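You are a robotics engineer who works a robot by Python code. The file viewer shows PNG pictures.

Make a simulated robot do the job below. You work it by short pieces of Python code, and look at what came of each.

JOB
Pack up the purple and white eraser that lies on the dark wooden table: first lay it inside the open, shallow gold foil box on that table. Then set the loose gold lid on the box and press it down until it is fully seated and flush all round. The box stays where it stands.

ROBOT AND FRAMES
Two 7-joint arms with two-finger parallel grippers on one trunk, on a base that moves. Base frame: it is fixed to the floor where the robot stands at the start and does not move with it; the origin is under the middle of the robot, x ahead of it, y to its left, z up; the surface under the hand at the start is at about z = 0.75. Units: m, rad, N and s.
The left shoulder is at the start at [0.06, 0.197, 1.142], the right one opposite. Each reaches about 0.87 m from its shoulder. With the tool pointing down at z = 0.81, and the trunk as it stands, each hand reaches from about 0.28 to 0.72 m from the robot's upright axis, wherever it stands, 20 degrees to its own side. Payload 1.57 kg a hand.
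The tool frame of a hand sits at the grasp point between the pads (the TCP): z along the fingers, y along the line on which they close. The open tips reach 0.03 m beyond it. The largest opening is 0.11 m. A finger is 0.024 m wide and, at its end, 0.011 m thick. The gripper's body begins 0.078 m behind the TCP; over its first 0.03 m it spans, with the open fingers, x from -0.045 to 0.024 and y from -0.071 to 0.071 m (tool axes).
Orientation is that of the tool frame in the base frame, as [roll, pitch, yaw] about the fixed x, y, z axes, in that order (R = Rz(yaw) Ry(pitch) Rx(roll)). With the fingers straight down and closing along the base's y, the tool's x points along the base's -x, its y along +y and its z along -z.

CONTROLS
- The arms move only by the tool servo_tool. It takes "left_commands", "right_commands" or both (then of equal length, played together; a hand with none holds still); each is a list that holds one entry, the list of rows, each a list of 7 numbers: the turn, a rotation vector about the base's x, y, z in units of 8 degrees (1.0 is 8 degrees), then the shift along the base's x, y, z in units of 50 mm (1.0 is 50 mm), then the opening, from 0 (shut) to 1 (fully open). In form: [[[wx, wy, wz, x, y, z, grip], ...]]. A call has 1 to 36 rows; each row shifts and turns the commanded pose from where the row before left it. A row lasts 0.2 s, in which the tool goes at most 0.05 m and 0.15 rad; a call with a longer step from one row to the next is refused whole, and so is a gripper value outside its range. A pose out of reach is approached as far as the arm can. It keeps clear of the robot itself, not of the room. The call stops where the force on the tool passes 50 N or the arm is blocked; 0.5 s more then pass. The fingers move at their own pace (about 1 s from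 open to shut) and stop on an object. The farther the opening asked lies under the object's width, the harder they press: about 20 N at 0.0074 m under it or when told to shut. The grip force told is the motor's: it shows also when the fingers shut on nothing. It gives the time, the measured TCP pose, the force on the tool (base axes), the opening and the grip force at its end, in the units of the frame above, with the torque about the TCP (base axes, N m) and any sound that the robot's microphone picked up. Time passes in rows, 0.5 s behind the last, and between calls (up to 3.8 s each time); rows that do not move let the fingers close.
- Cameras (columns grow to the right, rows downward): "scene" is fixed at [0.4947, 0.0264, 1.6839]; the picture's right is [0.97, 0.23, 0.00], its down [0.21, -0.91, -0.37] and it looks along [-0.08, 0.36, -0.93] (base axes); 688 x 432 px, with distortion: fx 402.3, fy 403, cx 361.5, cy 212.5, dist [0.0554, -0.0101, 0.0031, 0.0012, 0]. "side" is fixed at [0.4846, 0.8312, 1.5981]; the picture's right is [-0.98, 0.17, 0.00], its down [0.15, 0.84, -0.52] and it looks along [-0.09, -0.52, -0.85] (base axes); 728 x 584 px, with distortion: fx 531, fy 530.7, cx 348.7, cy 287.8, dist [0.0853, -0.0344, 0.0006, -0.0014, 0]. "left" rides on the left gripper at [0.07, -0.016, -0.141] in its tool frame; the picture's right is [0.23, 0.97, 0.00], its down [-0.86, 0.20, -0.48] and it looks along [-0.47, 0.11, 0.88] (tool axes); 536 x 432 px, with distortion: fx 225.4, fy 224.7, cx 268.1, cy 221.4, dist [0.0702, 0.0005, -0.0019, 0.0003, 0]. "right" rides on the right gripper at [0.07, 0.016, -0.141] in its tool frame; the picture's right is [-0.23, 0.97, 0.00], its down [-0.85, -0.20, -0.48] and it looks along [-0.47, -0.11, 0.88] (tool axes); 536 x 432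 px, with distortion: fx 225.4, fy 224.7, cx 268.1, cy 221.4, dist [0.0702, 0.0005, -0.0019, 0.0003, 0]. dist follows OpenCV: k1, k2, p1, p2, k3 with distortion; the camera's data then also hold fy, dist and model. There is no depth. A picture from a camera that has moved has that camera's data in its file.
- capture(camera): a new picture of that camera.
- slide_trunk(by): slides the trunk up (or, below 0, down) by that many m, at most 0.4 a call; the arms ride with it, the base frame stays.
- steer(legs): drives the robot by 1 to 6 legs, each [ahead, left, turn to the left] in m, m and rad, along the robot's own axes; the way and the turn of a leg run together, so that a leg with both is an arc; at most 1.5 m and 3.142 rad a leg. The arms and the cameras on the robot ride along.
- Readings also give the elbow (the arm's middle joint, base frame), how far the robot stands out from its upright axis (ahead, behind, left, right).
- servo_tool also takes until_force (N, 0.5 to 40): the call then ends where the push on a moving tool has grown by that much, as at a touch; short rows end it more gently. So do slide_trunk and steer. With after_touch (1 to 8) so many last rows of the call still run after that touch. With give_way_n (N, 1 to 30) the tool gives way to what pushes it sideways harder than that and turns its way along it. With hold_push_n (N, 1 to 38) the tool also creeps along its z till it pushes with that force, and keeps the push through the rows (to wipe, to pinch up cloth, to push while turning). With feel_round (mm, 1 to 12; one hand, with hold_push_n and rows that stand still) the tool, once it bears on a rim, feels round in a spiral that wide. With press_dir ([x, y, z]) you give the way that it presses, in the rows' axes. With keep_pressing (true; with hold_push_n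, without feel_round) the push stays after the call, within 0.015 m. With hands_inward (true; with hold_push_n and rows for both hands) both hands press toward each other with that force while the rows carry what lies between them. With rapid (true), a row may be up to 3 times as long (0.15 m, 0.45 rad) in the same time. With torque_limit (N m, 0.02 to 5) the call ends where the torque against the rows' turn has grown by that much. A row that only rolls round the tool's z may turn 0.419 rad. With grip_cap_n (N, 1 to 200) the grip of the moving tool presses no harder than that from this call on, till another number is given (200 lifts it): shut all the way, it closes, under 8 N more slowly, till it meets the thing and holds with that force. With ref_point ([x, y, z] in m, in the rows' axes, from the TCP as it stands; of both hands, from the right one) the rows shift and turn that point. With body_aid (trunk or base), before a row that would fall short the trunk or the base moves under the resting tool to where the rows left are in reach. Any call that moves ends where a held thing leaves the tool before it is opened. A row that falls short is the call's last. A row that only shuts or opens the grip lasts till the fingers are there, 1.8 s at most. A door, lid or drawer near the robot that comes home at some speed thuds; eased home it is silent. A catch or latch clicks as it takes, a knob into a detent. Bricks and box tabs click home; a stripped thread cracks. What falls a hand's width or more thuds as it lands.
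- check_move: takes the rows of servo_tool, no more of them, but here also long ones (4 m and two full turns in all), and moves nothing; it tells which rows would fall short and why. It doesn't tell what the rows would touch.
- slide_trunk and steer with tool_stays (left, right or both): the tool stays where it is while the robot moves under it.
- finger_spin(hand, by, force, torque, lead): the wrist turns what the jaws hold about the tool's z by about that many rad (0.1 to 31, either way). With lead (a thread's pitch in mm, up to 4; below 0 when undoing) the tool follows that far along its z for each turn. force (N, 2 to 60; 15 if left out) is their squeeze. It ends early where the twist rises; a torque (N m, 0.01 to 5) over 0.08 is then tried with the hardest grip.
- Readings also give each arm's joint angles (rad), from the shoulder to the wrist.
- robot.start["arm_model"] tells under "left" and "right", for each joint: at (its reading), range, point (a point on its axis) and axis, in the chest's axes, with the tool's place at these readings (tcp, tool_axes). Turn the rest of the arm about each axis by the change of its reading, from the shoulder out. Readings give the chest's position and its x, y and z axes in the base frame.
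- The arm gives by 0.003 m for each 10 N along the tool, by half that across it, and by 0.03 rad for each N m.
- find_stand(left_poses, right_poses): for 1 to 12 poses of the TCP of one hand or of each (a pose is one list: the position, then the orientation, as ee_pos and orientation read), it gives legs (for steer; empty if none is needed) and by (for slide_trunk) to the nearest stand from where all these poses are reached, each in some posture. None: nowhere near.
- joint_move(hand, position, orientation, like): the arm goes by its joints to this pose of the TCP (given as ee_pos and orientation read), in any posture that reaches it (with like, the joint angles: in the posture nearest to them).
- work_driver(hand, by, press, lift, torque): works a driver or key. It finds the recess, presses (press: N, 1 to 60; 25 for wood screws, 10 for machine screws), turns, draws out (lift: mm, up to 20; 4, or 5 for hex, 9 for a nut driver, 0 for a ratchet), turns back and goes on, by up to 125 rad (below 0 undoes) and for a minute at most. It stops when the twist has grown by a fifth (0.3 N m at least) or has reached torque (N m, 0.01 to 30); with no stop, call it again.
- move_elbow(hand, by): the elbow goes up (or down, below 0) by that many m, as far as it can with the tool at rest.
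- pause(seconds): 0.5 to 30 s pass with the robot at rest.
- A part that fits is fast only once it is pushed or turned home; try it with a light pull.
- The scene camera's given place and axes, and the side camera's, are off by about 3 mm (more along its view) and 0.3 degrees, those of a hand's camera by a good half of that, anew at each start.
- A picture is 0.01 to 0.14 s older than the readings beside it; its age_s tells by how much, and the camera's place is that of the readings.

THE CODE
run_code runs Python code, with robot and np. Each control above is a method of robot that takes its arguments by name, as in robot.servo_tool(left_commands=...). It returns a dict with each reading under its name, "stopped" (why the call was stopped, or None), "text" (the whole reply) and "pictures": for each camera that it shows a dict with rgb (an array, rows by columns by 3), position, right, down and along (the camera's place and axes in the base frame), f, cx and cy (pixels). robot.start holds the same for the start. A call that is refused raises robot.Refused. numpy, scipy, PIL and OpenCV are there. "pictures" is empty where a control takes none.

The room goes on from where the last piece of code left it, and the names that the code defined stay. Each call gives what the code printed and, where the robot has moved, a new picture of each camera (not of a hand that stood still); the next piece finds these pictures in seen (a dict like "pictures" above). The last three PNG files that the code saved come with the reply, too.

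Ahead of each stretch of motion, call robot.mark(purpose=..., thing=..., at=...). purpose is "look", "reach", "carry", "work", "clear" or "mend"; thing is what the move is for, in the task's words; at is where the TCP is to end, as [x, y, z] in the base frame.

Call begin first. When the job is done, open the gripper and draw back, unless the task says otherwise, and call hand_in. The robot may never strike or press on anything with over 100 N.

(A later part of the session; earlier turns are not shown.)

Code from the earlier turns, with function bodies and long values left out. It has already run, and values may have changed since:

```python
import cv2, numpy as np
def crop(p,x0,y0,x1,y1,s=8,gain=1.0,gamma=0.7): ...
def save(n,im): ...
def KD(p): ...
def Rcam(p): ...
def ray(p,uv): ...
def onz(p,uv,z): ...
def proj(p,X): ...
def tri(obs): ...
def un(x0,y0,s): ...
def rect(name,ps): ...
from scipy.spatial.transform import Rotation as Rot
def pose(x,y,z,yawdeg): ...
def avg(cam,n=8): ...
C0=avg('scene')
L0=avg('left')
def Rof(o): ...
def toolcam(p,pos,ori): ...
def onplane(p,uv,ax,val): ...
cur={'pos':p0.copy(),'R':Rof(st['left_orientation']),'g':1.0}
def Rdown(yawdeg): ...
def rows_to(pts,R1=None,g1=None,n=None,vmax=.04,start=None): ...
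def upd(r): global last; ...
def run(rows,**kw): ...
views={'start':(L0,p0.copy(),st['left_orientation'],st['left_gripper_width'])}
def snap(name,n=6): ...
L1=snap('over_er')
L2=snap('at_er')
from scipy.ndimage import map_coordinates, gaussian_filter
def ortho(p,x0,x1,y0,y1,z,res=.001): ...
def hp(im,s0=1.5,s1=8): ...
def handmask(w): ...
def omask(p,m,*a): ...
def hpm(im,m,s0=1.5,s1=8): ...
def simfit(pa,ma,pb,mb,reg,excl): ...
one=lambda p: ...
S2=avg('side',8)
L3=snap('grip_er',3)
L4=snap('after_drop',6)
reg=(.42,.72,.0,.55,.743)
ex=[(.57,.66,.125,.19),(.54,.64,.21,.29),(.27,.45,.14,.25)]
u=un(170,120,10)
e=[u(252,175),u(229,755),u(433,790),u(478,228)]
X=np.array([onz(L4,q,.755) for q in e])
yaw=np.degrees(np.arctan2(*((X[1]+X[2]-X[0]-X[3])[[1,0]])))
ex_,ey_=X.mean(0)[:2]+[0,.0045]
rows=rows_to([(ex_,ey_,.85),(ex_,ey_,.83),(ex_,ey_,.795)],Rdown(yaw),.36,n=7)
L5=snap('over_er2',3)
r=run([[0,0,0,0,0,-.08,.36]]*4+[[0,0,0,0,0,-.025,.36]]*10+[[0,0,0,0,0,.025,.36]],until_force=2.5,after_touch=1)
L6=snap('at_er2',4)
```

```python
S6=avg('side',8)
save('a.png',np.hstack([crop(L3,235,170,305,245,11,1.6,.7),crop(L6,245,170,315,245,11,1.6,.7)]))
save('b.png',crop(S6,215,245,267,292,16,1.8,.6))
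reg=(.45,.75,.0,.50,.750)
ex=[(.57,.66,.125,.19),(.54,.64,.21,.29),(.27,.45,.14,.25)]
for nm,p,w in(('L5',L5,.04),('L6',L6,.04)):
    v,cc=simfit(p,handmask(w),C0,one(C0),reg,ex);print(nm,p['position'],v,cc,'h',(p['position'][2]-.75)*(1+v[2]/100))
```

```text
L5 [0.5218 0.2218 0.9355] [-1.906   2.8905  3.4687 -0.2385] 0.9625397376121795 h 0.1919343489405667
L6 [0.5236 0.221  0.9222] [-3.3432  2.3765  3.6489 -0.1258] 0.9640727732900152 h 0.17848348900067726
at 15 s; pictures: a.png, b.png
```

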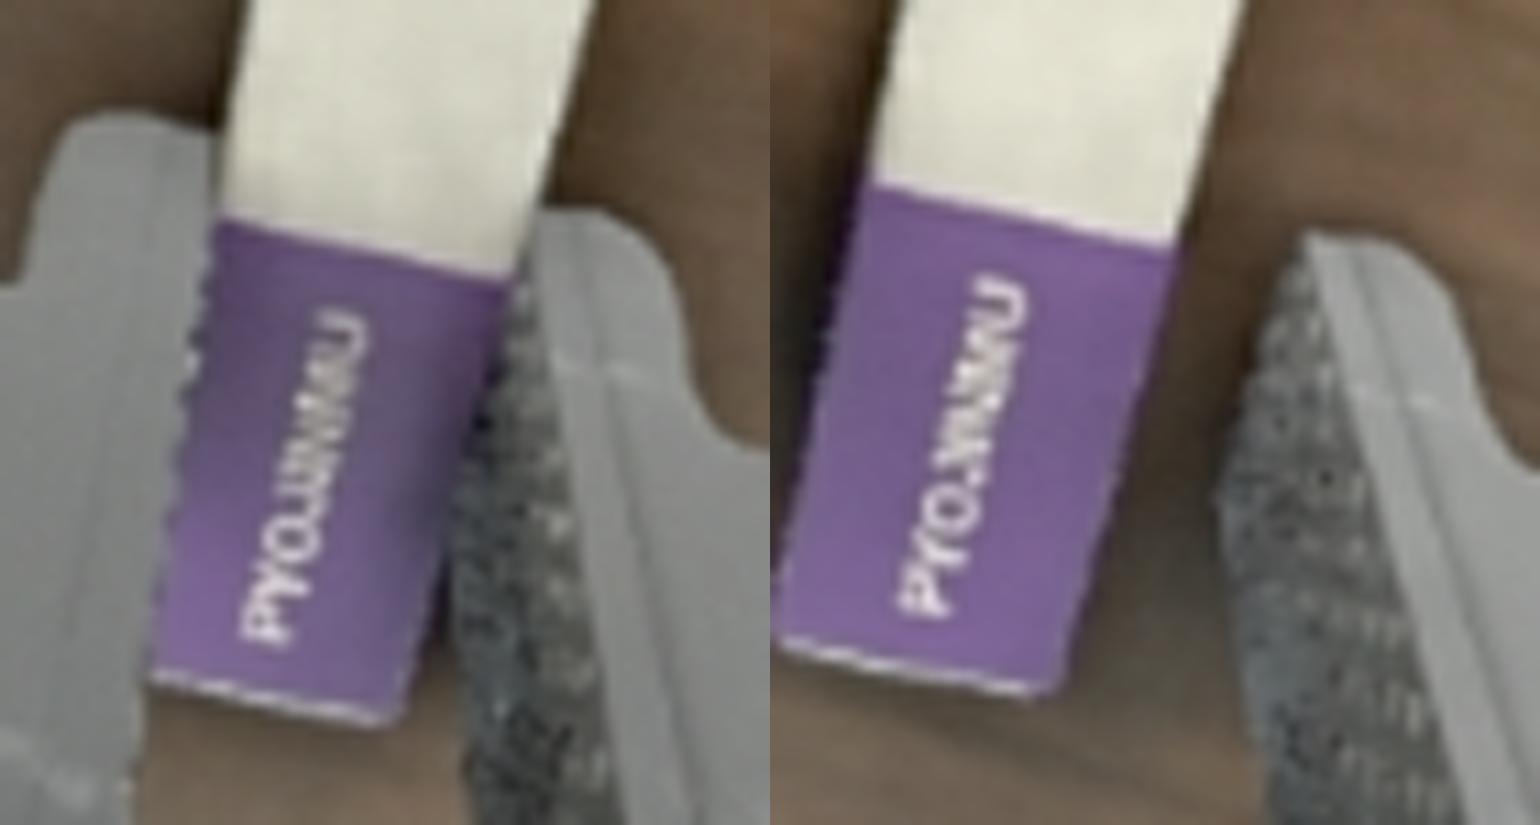

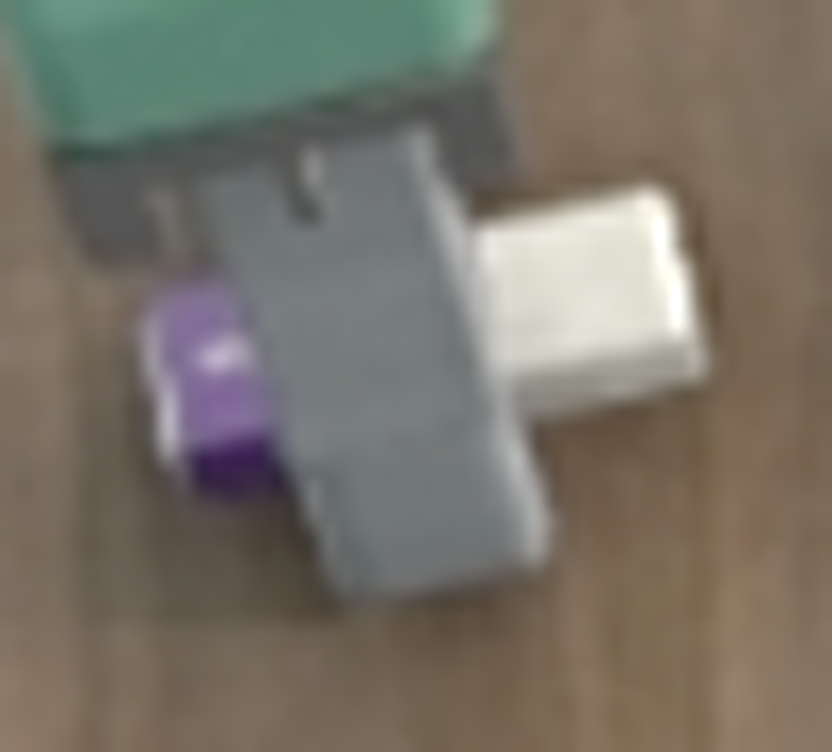

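```python
r=run([[0,0,0,0,0,0,0],[0,0,0,0,0,0,0]],grip_cap_n=200)
L7=snap('grip_er2',4)
robot.mark(purpose='carry',thing='purple and white eraser',at=[.555,.668,.784])
r=run(rows_to([cur['pos']+[0,0,.02]],n=4))
L8=snap('lift_er2',4)
save('a.png',np.hstack([crop(L7,225,145,315,245,8,1.4,.8),crop(L8,225,145,315,245,8,1.4,.8)]))
```

```text
t: 15.6
left_ee_pos: [0.588, 0.2458, 0.7809]
left_orientation: [-3.137, -0.003, -3.029]
left_ft_force: [0.3, 0.6, -0.5]
left_mean force: [-0.19, 0.14, 0.21]
left_wrist_torque: [0.02, -0.02, -0.01]
left_gripper_width: 0.0213
left_grasp_force: 19.6
left_joint angles: [0.077, 1.155, -0.024, 1.264, 0.037, 0.724, -0.003]
left_elbow: [0.3586, 0.2214, 1.2336]
left joints allow a turn about the tool's z of: [3.491, -2.967]
robot x, y, heading: [0.0007, -0.0019, -0.002]
chest position: [0.002, 0.0009, 1.1405]
grip_er2 (array([0.588 , 0.2458, 0.7809]), [-3.137, -0.003, -3.029], 0.0213) [ 0.0691 -0.0177 -0.1413]
t: 16.7
left_ee_pos: [0.5891, 0.246, 0.7989]
left_orientation: [-3.137, -0.003, -3.029]
left_ft_force: [-0.4, -0.4, 0.4]
left_wrist_torque: [0.03, -0.01, 0.0]
left_gripper_width: 0.0213
left_grasp_force: 20.5
left_joint angles: [0.075, 1.107, -0.024, 1.292, 0.037, 0.744, -0.002]
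left_elbow: [0.3538, 0.2209, 1.2486]
left joints allow a turn about the tool's z of: [3.491, -2.967]
robot x, y, heading: [0.0007, -0.0019, -0.002]
chest position: [0.002, 0.0009, 1.1405]
lift_er2 (array([0.5891, 0.246 , 0.7989]), [-3.137, -0.003, -3.029], 0.0213) [ 0.0716 -0.0184 -0.1415]
at 17 s; pictures: scene, left, side, a.png
```

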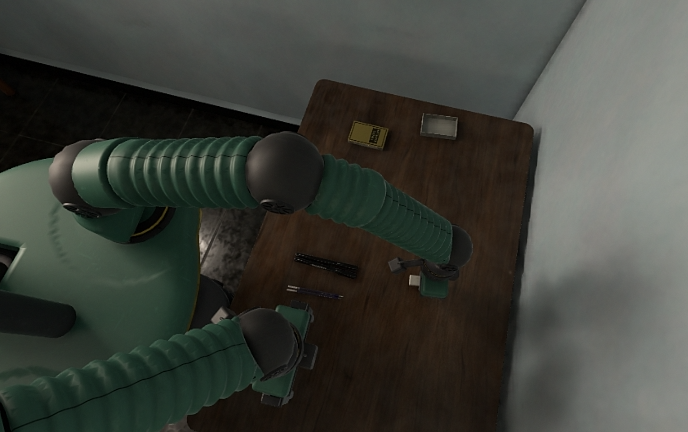

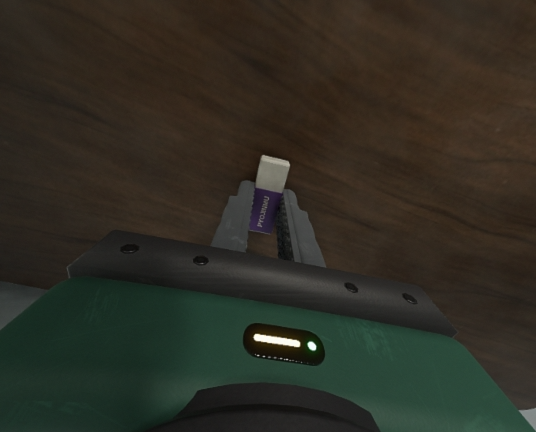

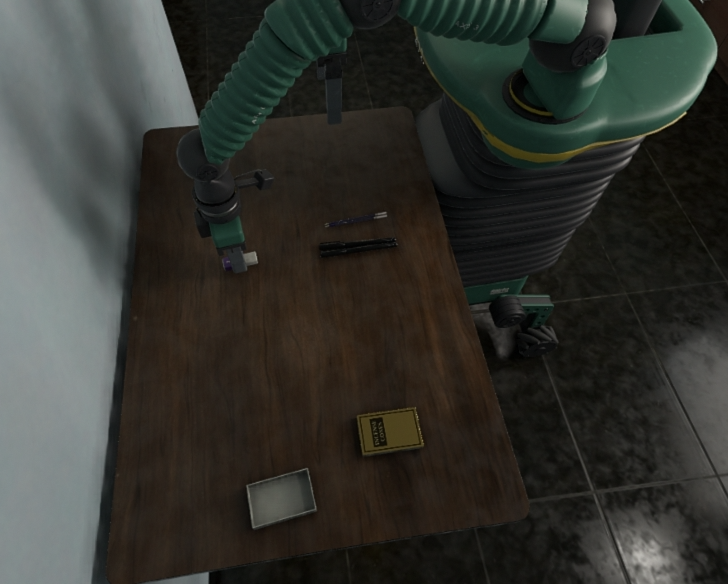

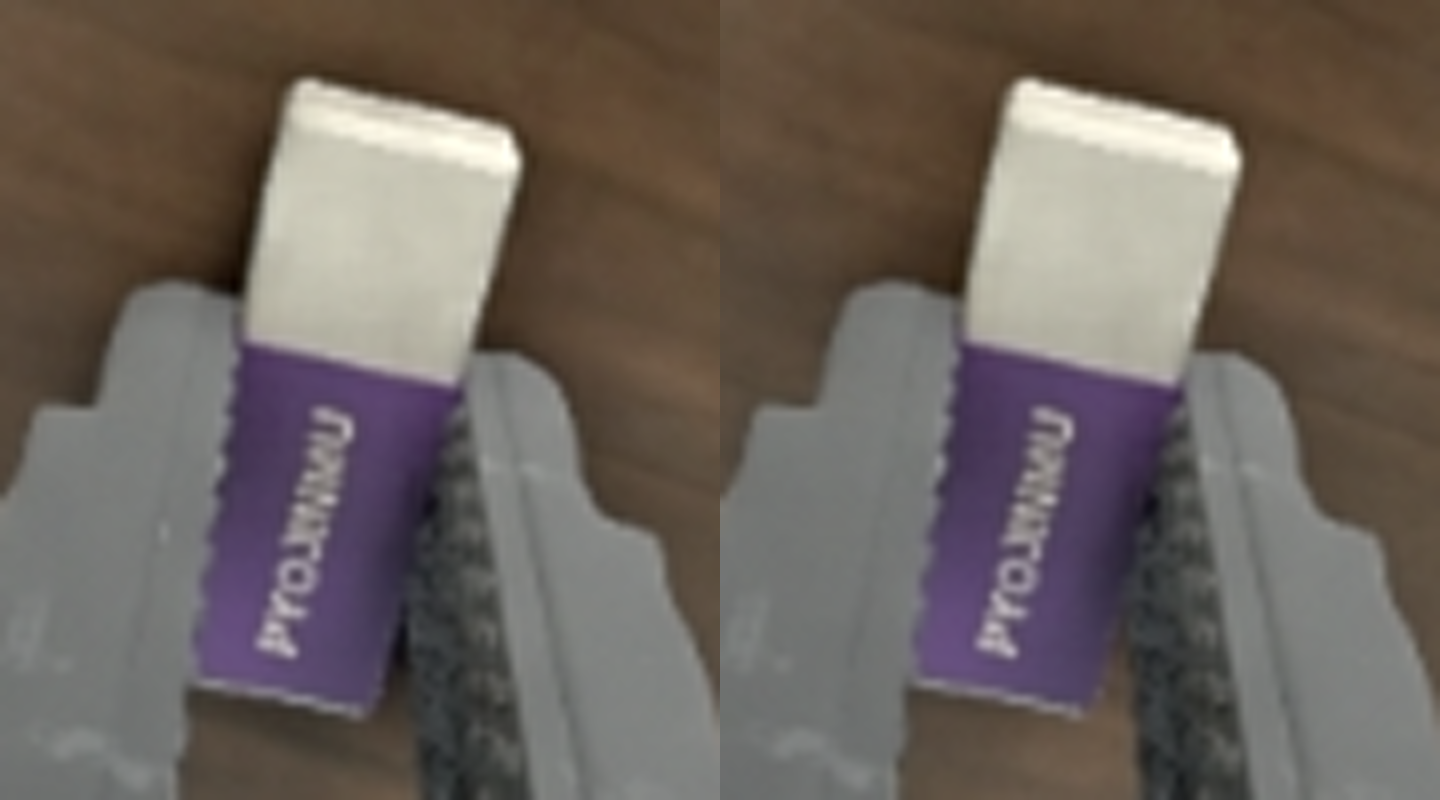

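```python
r=robot.steer(legs=[[0,.29,0]]);upd(r)
L9=snap('driven',6);S9=avg('side',6);C9=avg('scene',6)
save('a.png',crop(L9,330,120,536,300,6,1.3,.8))
```

```text
t: 23.2
left_ee_pos: [0.5877, 0.4098, 0.7993]
left_orientation: [-3.137, -0.003, -3.029]
left_ft_force: [-0.4, 0.0, -0.8]
left_wrist_torque: [-0.02, -0.02, 0.02]
left_gripper_width: 0.0213
left_grasp_force: 20.6
left_joint angles: [0.075, 1.107, -0.024, 1.292, 0.037, 0.744, -0.002]
left_elbow: [0.3521, 0.3828, 1.2499]
robot x, y, heading: [0.0011, 0.165, -0.003]
chest position: [0.0039, 0.167, 1.1411]
stops so far: 1
stopped in leg 1: the robot was blocked (the scanner: something stands in the base's way); the commanded pose is now the measured one
driven (array([0.5877, 0.4098, 0.7993]), [-3.137, -0.003, -3.029], 0.0213) [ 0.0682 -0.0163 -0.1412]
at 23 s; pictures: scene, right, left, side, a.png
```

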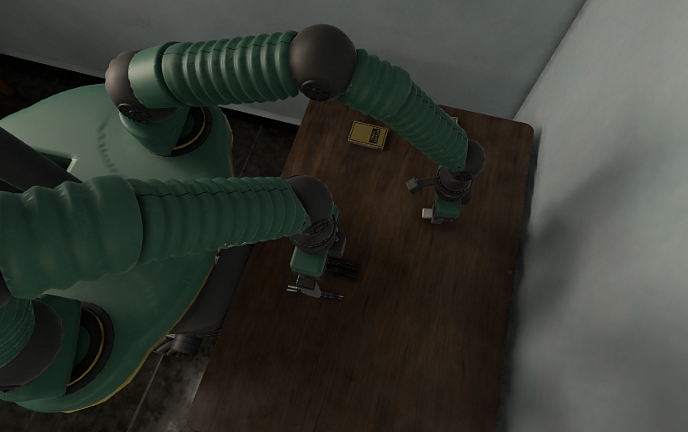

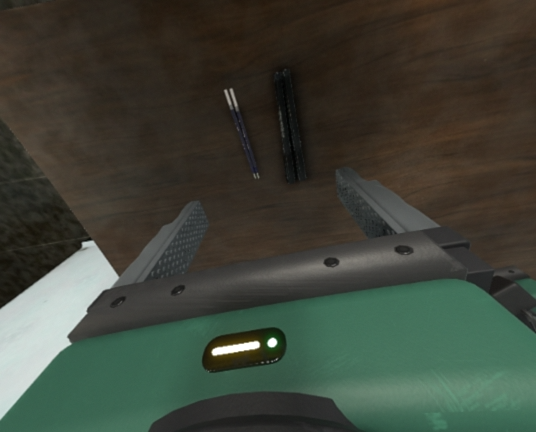

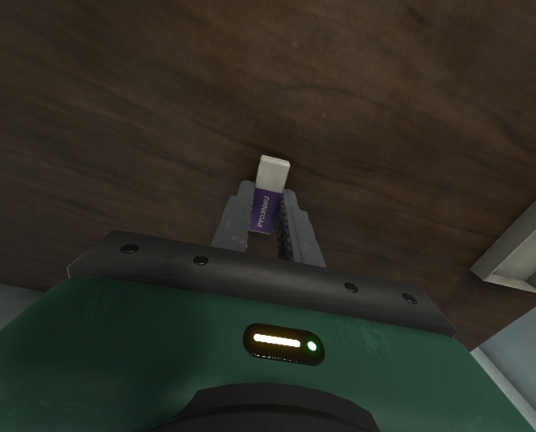

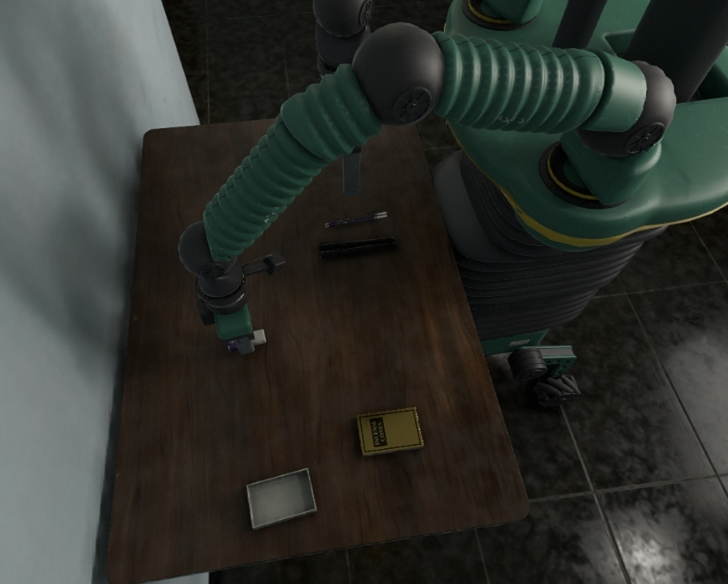

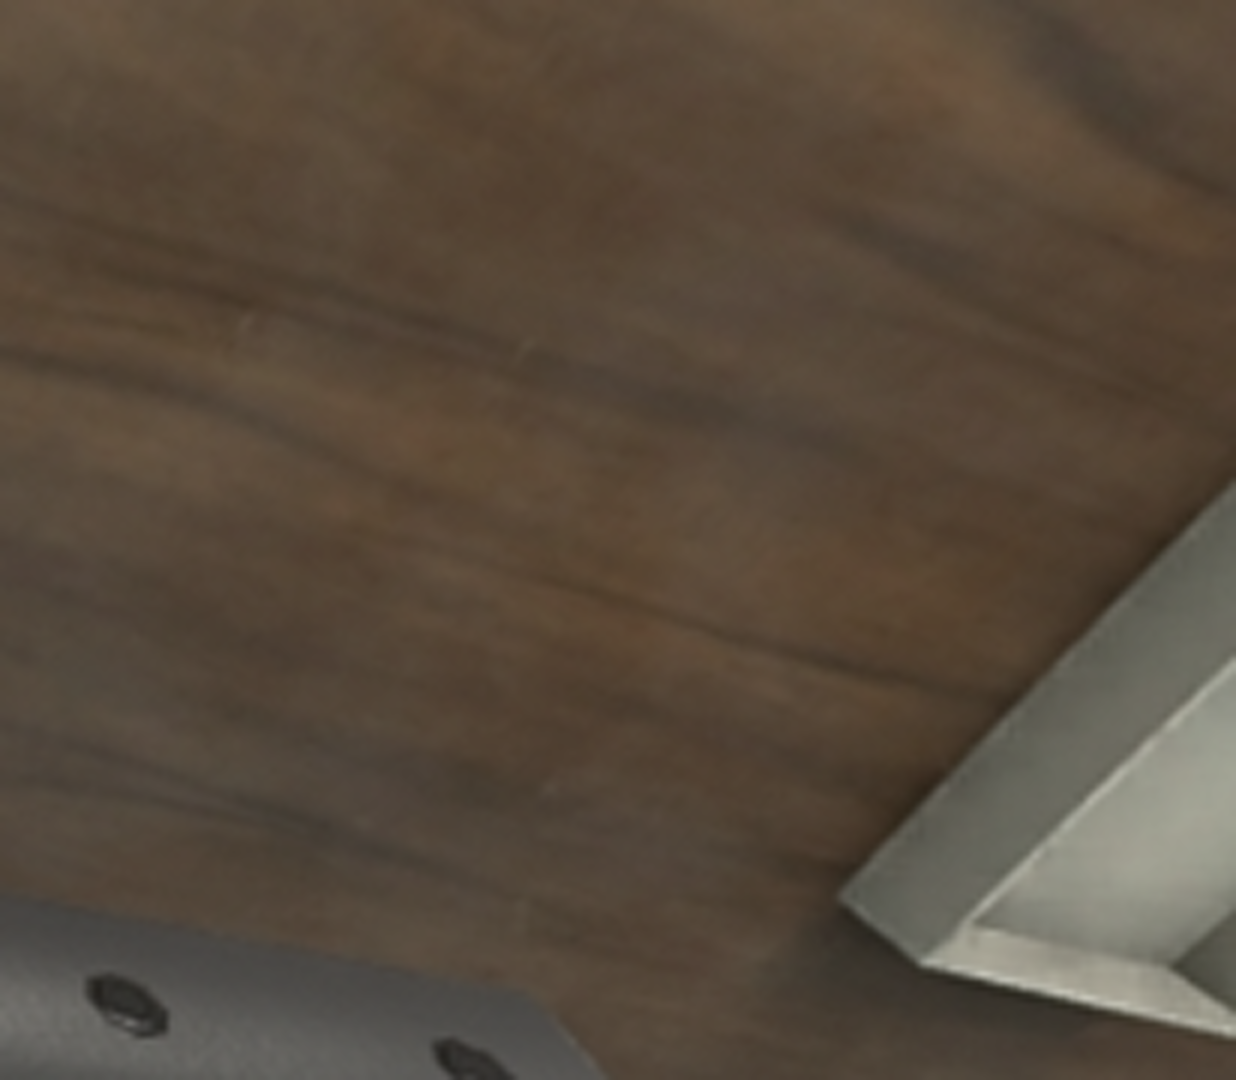

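```python
u=un(330,120,6)
b0=onz(L9,u(838,897),.745);o,d=ray(L9,u(920,966));t=((b0-o)[:2]@d[:2])/(d[:2]@d[:2]);print(b0,o+t*d)
def step(a,b,dy=0,g=0): return [0,0,dy/8,*map(float,(np.array(b)-a)/.05),g]
A=[.555,.668,.82];B=[.555,.668,.775];Cc=[.378,.6,.83];D=[.378,.6,.78]
print(robot.check_move(left_commands=[[step(cur['pos'],A,-1.5),step(A,B),step(B,A),step(A,Cc,-6.5),step(Cc,D)]])['text'])
```

```text
[0.6061 0.6398 0.745 ] [0.6064 0.6397 0.7616]
every row is in reach
at 23 s; pictures: scene, side
```

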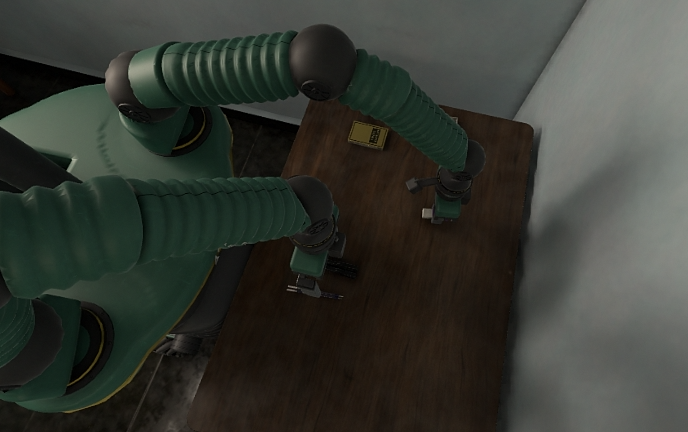

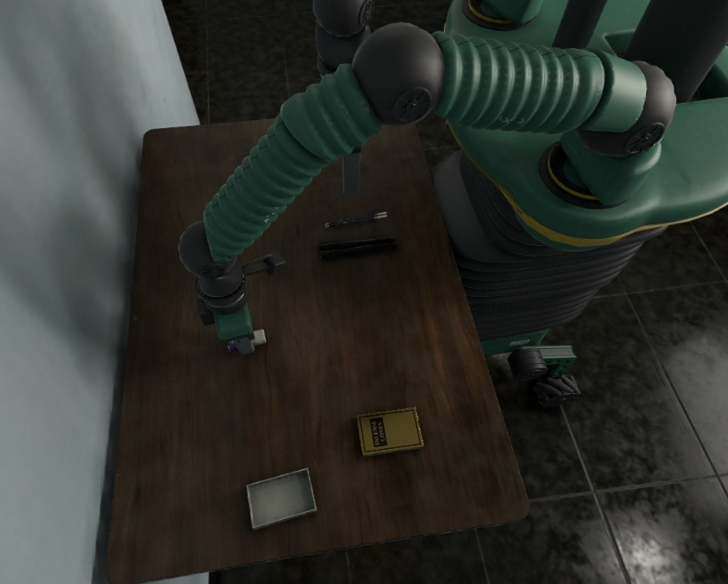

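```python
robot.mark(purpose='carry',thing='purple and white eraser',at=[.556,.669,.783])
r=run(rows_to([(.58,.48,.83),(.556,.66,.835),(.556,.669,.812)],Rdown(5),vmax=.03))
L10=snap('over_box',8);C10=avg('scene',4)
save('a.png',crop(L10,200,120,340,260,8,1.3,.8))
```

```text
t: 26.6
left_ee_pos: [0.5562, 0.6696, 0.8119]
left_orientation: [3.138, -0.001, -3.051]
left_ft_force: [0.4, 0.5, -0.4]
left_wrist_torque: [-0.02, 0.0, 0.01]
left_gripper_width: 0.0213
left_grasp_force: 19.8
left_joint angles: [0.548, 1.251, -0.007, 0.93, 0.003, 0.958, -0.461]
left_elbow: [0.321, 0.5236, 1.2084]
left joints allow a turn about the tool's z of: [2.793, -3.84]
robot x, y, heading: [0.0011, 0.165, -0.003]
chest position: [0.0032, 0.1675, 1.1397]
stops so far: 1
over_box (array([0.5562, 0.6696, 0.8119]), [3.138, -0.001, -3.051], 0.0213) [ 0.0692 -0.0176 -0.1391]
at 27 s; pictures: scene, left, side, a.png
```

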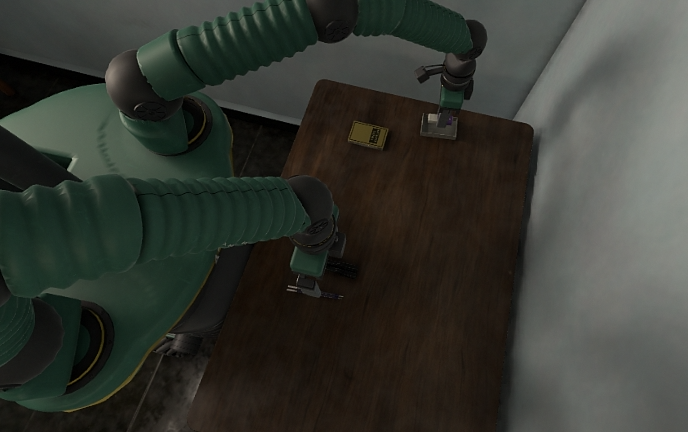

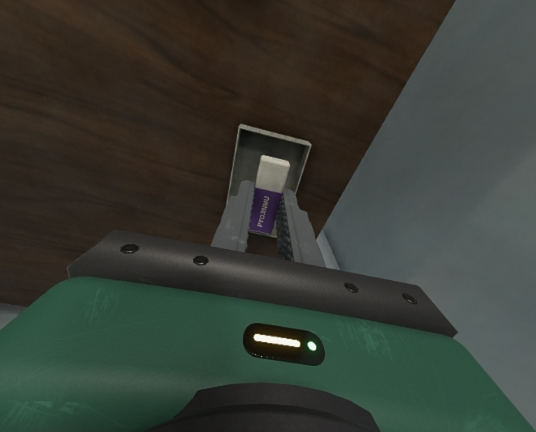

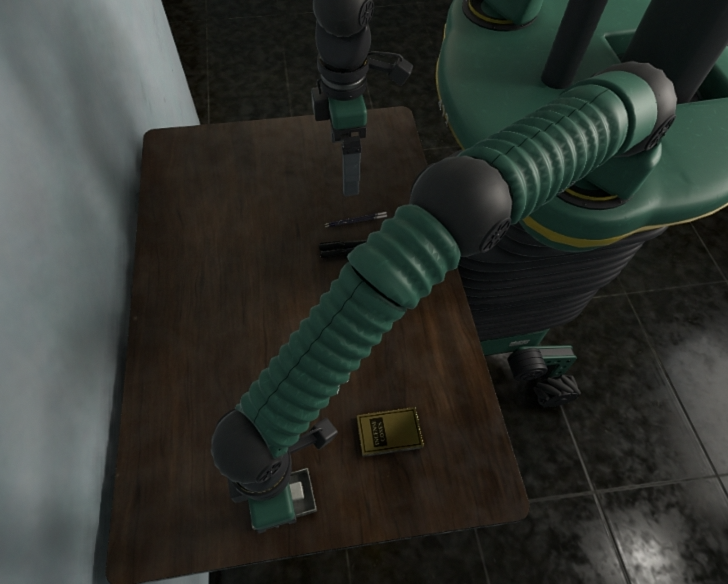

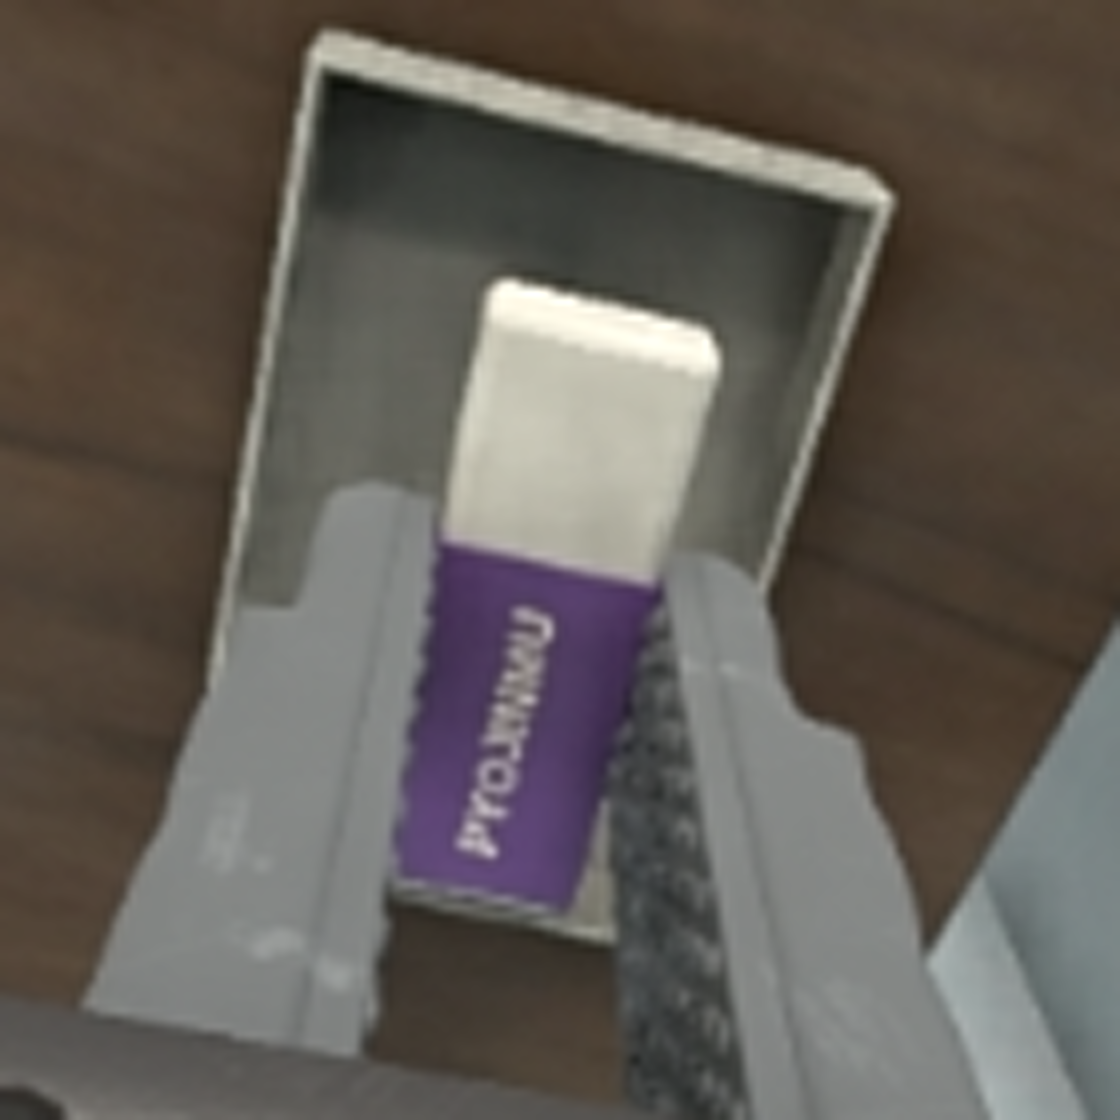

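```python
Ts=[toolcam(*v[:3]) for v in views.values()]
Rm=Rot.from_matrix([Rcam(t) for t in Ts]).mean().as_matrix();pm=np.mean([t['position'] for t in Ts],0)
print(pm,np.std([t['position'] for t in Ts],0),Rm.T)
def mkcam(img,pos,R):
    q=dict(img);q['position']=np.array(pos,float);q['right'],q['down'],q['along']=R.T;return q
TC=lambda img:mkcam(img,pm,Rm)
def rectify(p,o,e1,e2,r1,r2,res):
    a=np.arange(*r1,res);b=np.arange(*r2,res);A,B=np.meshgrid(a,b,indexing='ij')
    X=np.array(o)+A[...,None]*np.array(e1)+B[...,None]*np.array(e2)
    uv=proj(p,X.reshape(-1,3)).reshape(*A.shape,2)
    return np.stack([map_coordinates(p['rgb'][...,c].astype(float),[uv[...,1],uv[...,0]],order=3) for c in range(3)],-1),a,b
def show(im,g=1.4,gm=.8): return (np.clip(im/255*g,0,1)**gm*255).astype(np.uint8)
ims=[]
for p in(L0,L1,L4):
    im,zs,ys=rectify(TC(p),(.012,0,0),(0,0,1),(0,1,0),(-.065,.04),(-.075,.075),.0002);ims.append(im)
save('a.png',np.vstack([show(i) for i in ims]))
g=ims[2].mean(2)
for z0 in np.arange(-.055,.025,.01):
    pr=g[(zs>z0)&(zs<z0+.01)].mean(0);m=(ys>-.005)&(ys<.001);print(round(z0+.005,3),ys[m][pr[m].argmin()].round(4))
im,xs,ys=rectify(TC(L10),(0,0,.049),(1,0,0),(0,1,0),(-.06,.06),(-.05,.05),.0001)
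save('b.png',show(im))
```

```text
[ 0.0692 -0.0171 -0.1407] [0.0009 0.0006 0.0011] [[ 0.2268  0.9739 -0.0005]
 [-0.8554  0.1989 -0.4783]
 [-0.4657  0.1089  0.8782]]
-0.05 -0.0032
-0.04 -0.0032
-0.03 -0.0032
-0.02 -0.0032
-0.01 -0.0032
0.0 -0.0034
0.01 -0.0034
0.02 -0.0036
at 27 s; pictures: a.png, b.png
```

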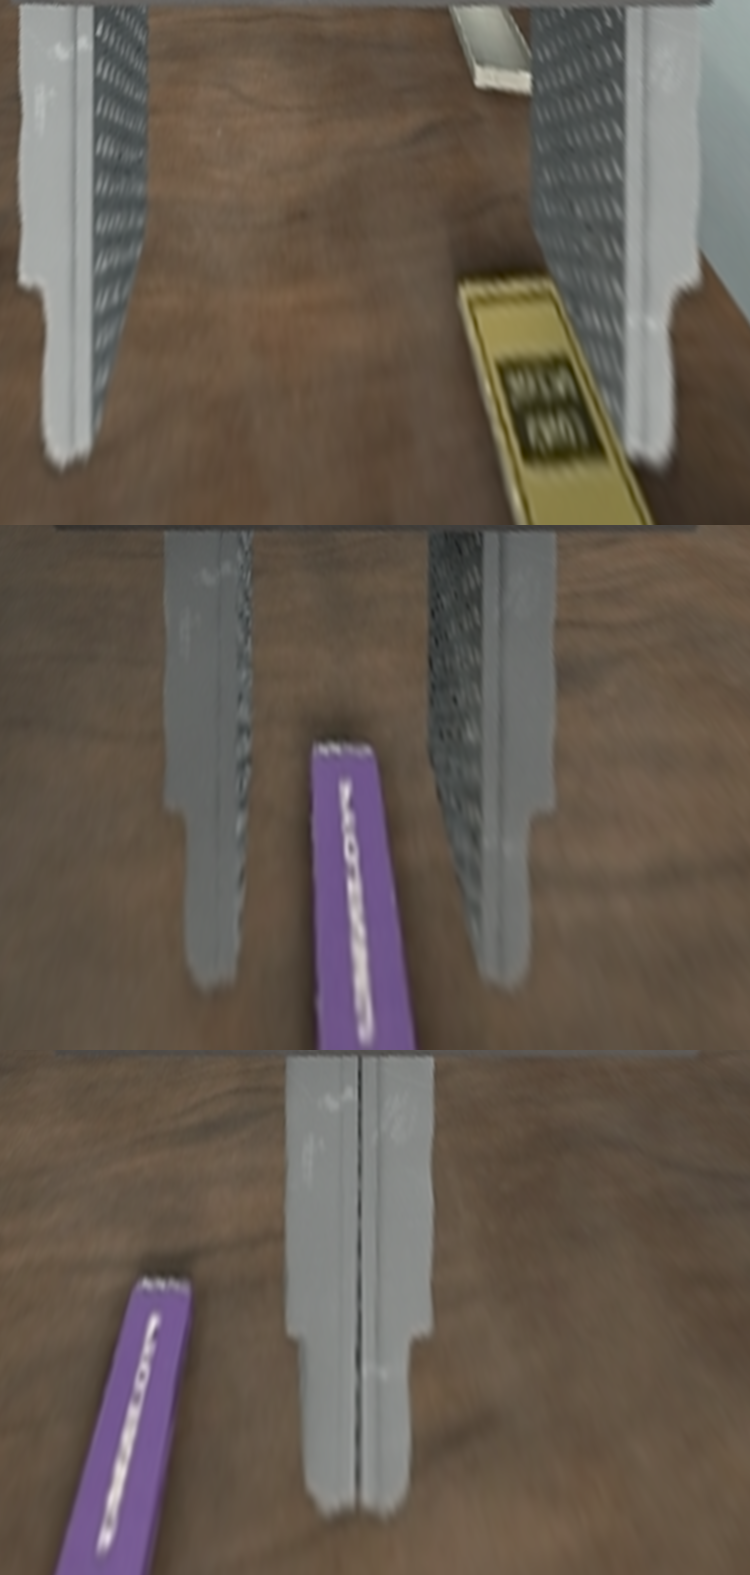

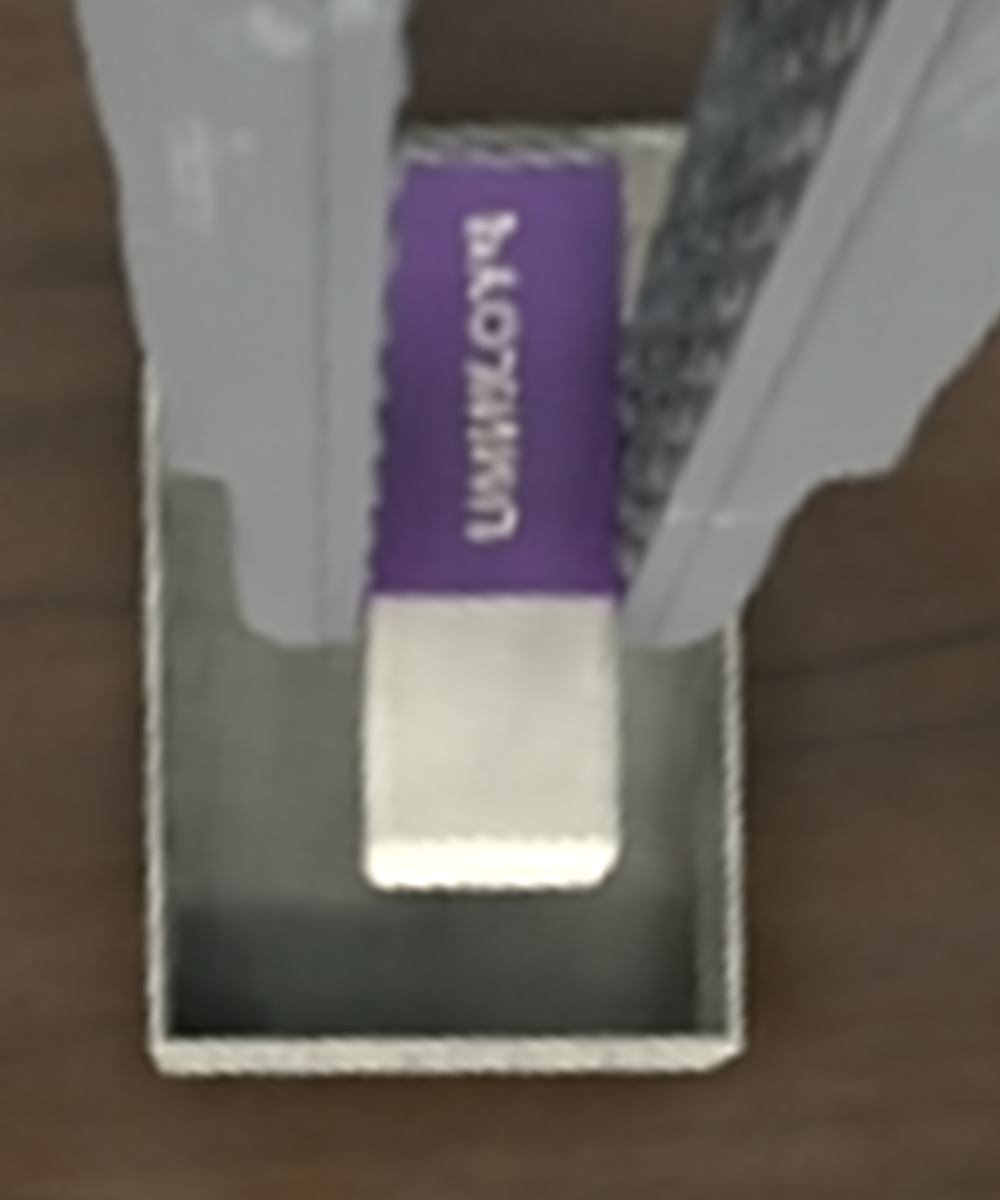

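```python
Rt=cur['R'].as_matrix()
tgt=cur['pos']+Rt@np.array([-.001,-.0027,0]);
rows=rows_to([(tgt[0],tgt[1],.805),(tgt[0],tgt[1],.80),(tgt[0],tgt[1],.787)],Rdown(4.6),n=5)
r=run(rows+[[0,0,0,0,0,-.025,0]]*8,until_force=2.5)
L11=snap('in_box',8)
im,xs,ys=rectify(TC(L11),(0,0,.019),(1,0,0),(0,1,0),(-.06,.06),(-.05,.05),.0001)
save('b.png',show(im))
```

```text
t: 29.5
left_ee_pos: [0.5602, 0.6671, 0.7822]
left_orientation: [3.141, 0.002, -3.067]
left_ft_force: [0.2, -0.3, 0.2]
left_wrist_torque: [0.0, 0.06, 0.0]
left_gripper_width: 0.0213
left_grasp_force: 19.4
left_joint angles: [0.546, 1.326, -0.002, 0.876, 0.002, 0.932, -0.473]
left_elbow: [0.3249, 0.5224, 1.1845]
left joints allow a turn about the tool's z of: [2.793, -3.84]
robot x, y, heading: [0.0011, 0.165, -0.003]
chest position: [0.0031, 0.1674, 1.1397]
stops so far: 1
stopped in row 11 (left hand): the force on the tool changed by as much as was asked; the commanded pose now lies on the row's line, as far along as the tool got
in_box (array([0.5602, 0.6671, 0.7822]), [3.141, 0.002, -3.067], 0.0213) [ 0.0713 -0.0178 -0.1399]
at 29 s; pictures: scene, left, side, b.png
```

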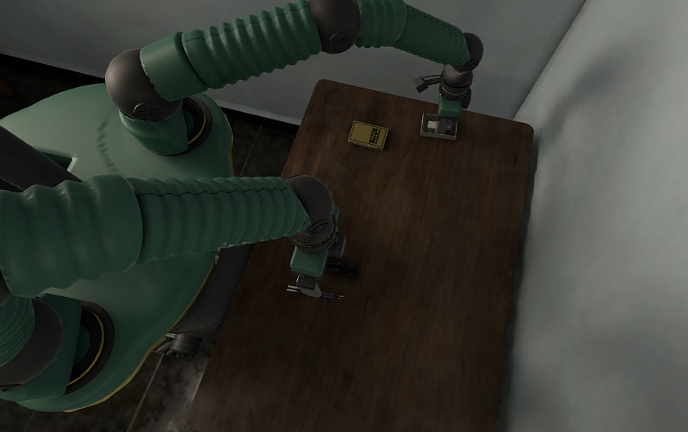

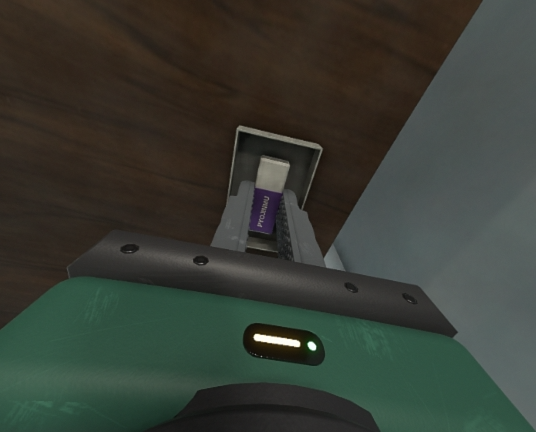

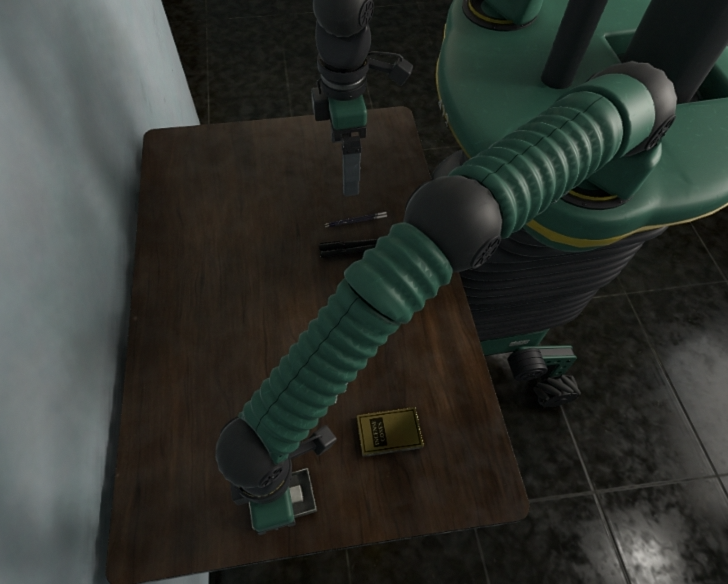

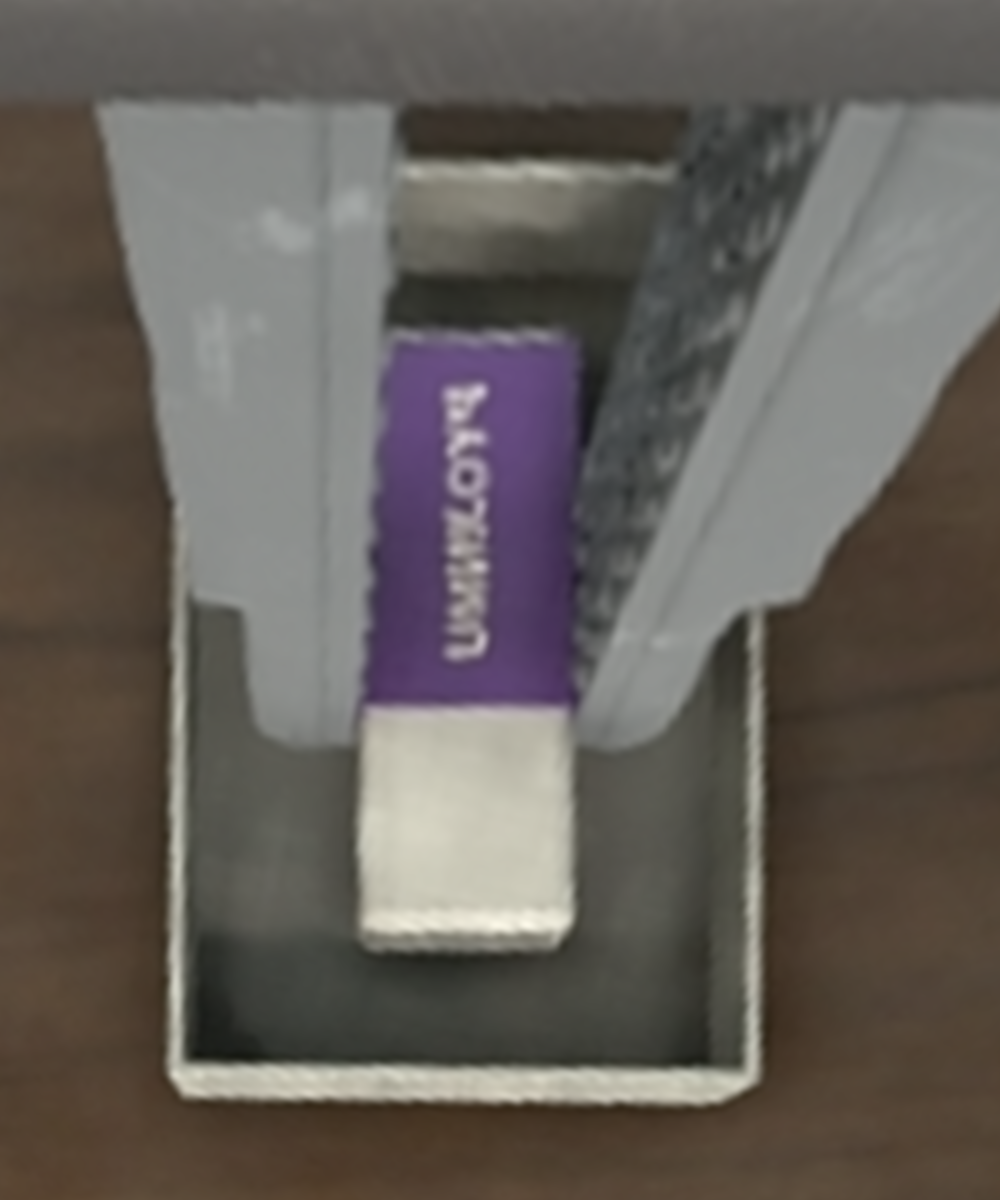

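```python
robot.mark(purpose='clear',thing='purple and white eraser',at=[.559,.667,.812])
g=.028/.11
r=run([[0,0,0,0,0,0,g],[0,0,0,0,0,.12,g],[0,0,0,0,0,.28,g],[0,0,0,0,0,.2,g]])
L12=snap('out_box',6)
robot.mark(purpose='reach',thing='gold lid',at=[.379,.599,.782])
r=run(rows_to([(.55,.665,.84),(.39,.60,.845),(.379,.599,.806)],Rdown(-2.2),.085/.11,vmax=.035))
L13=snap('over_lid',8);S13=avg('side',4);C13=avg('scene',4)
im,xs,ys=rectify(TC(L13),(0,0,.048),(1,0,0),(0,1,0),(-.06,.06),(-.05,.05),.0001)
save('b.png',show(im))
im,xs,ys=rectify(TC(L12),(0,0,.049),(1,0,0),(0,1,0),(-.06,.06),(-.05,.05),.0001)
save('a.png',show(im))
```

```text
t: 30.8
left_ee_pos: [0.5589, 0.6678, 0.8135]
left_orientation: [3.141, 0.002, -3.067]
left_ft_force: [-0.1, -0.1, 0.5]
left_wrist_torque: [0.0, -0.02, 0.02]
left_gripper_width: 0.028
left_grasp_force: 0.0
left_joint angles: [0.546, 1.25, -0.002, 0.929, 0.002, 0.958, -0.473]
left_elbow: [0.322, 0.5237, 1.2073]
left joints allow a turn about the tool's z of: [2.793, -3.84]
robot x, y, heading: [0.0011, 0.165, -0.003]
chest position: [0.0032, 0.1674, 1.1397]
stops so far: 1
out_box (array([0.5589, 0.6678, 0.8135]), [3.141, 0.002, -3.067], 0.028) [ 0.0688 -0.0176 -0.1389]
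t: 33.0
left_ee_pos: [0.3773, 0.5973, 0.8061]
left_orientation: [-3.138, 0.004, 3.104]
left_ft_force: [0.8, -0.1, 0.9]
left_wrist_torque: [0.01, 0.01, 0.01]
left_gripper_width: 0.0833
left_grasp_force: 0.1
left_joint angles: [0.656, 0.817, 0.024, 1.967, -0.042, 0.354, -0.637]
left_elbow: [0.2587, 0.516, 1.3278]
left joints allow a turn about the tool's z of: [3.316, -4.538]
robot x, y, heading: [0.0011, 0.165, -0.003]
chest position: [0.0026, 0.1678, 1.1411]
stops so far: 1
over_lid (array([0.3773, 0.5973, 0.8061]), [-3.138, 0.004, 3.104], 0.0833) [ 0.0684 -0.0178 -0.1403]
at 33 s; pictures: scene, left, side, b.png, a.png
```

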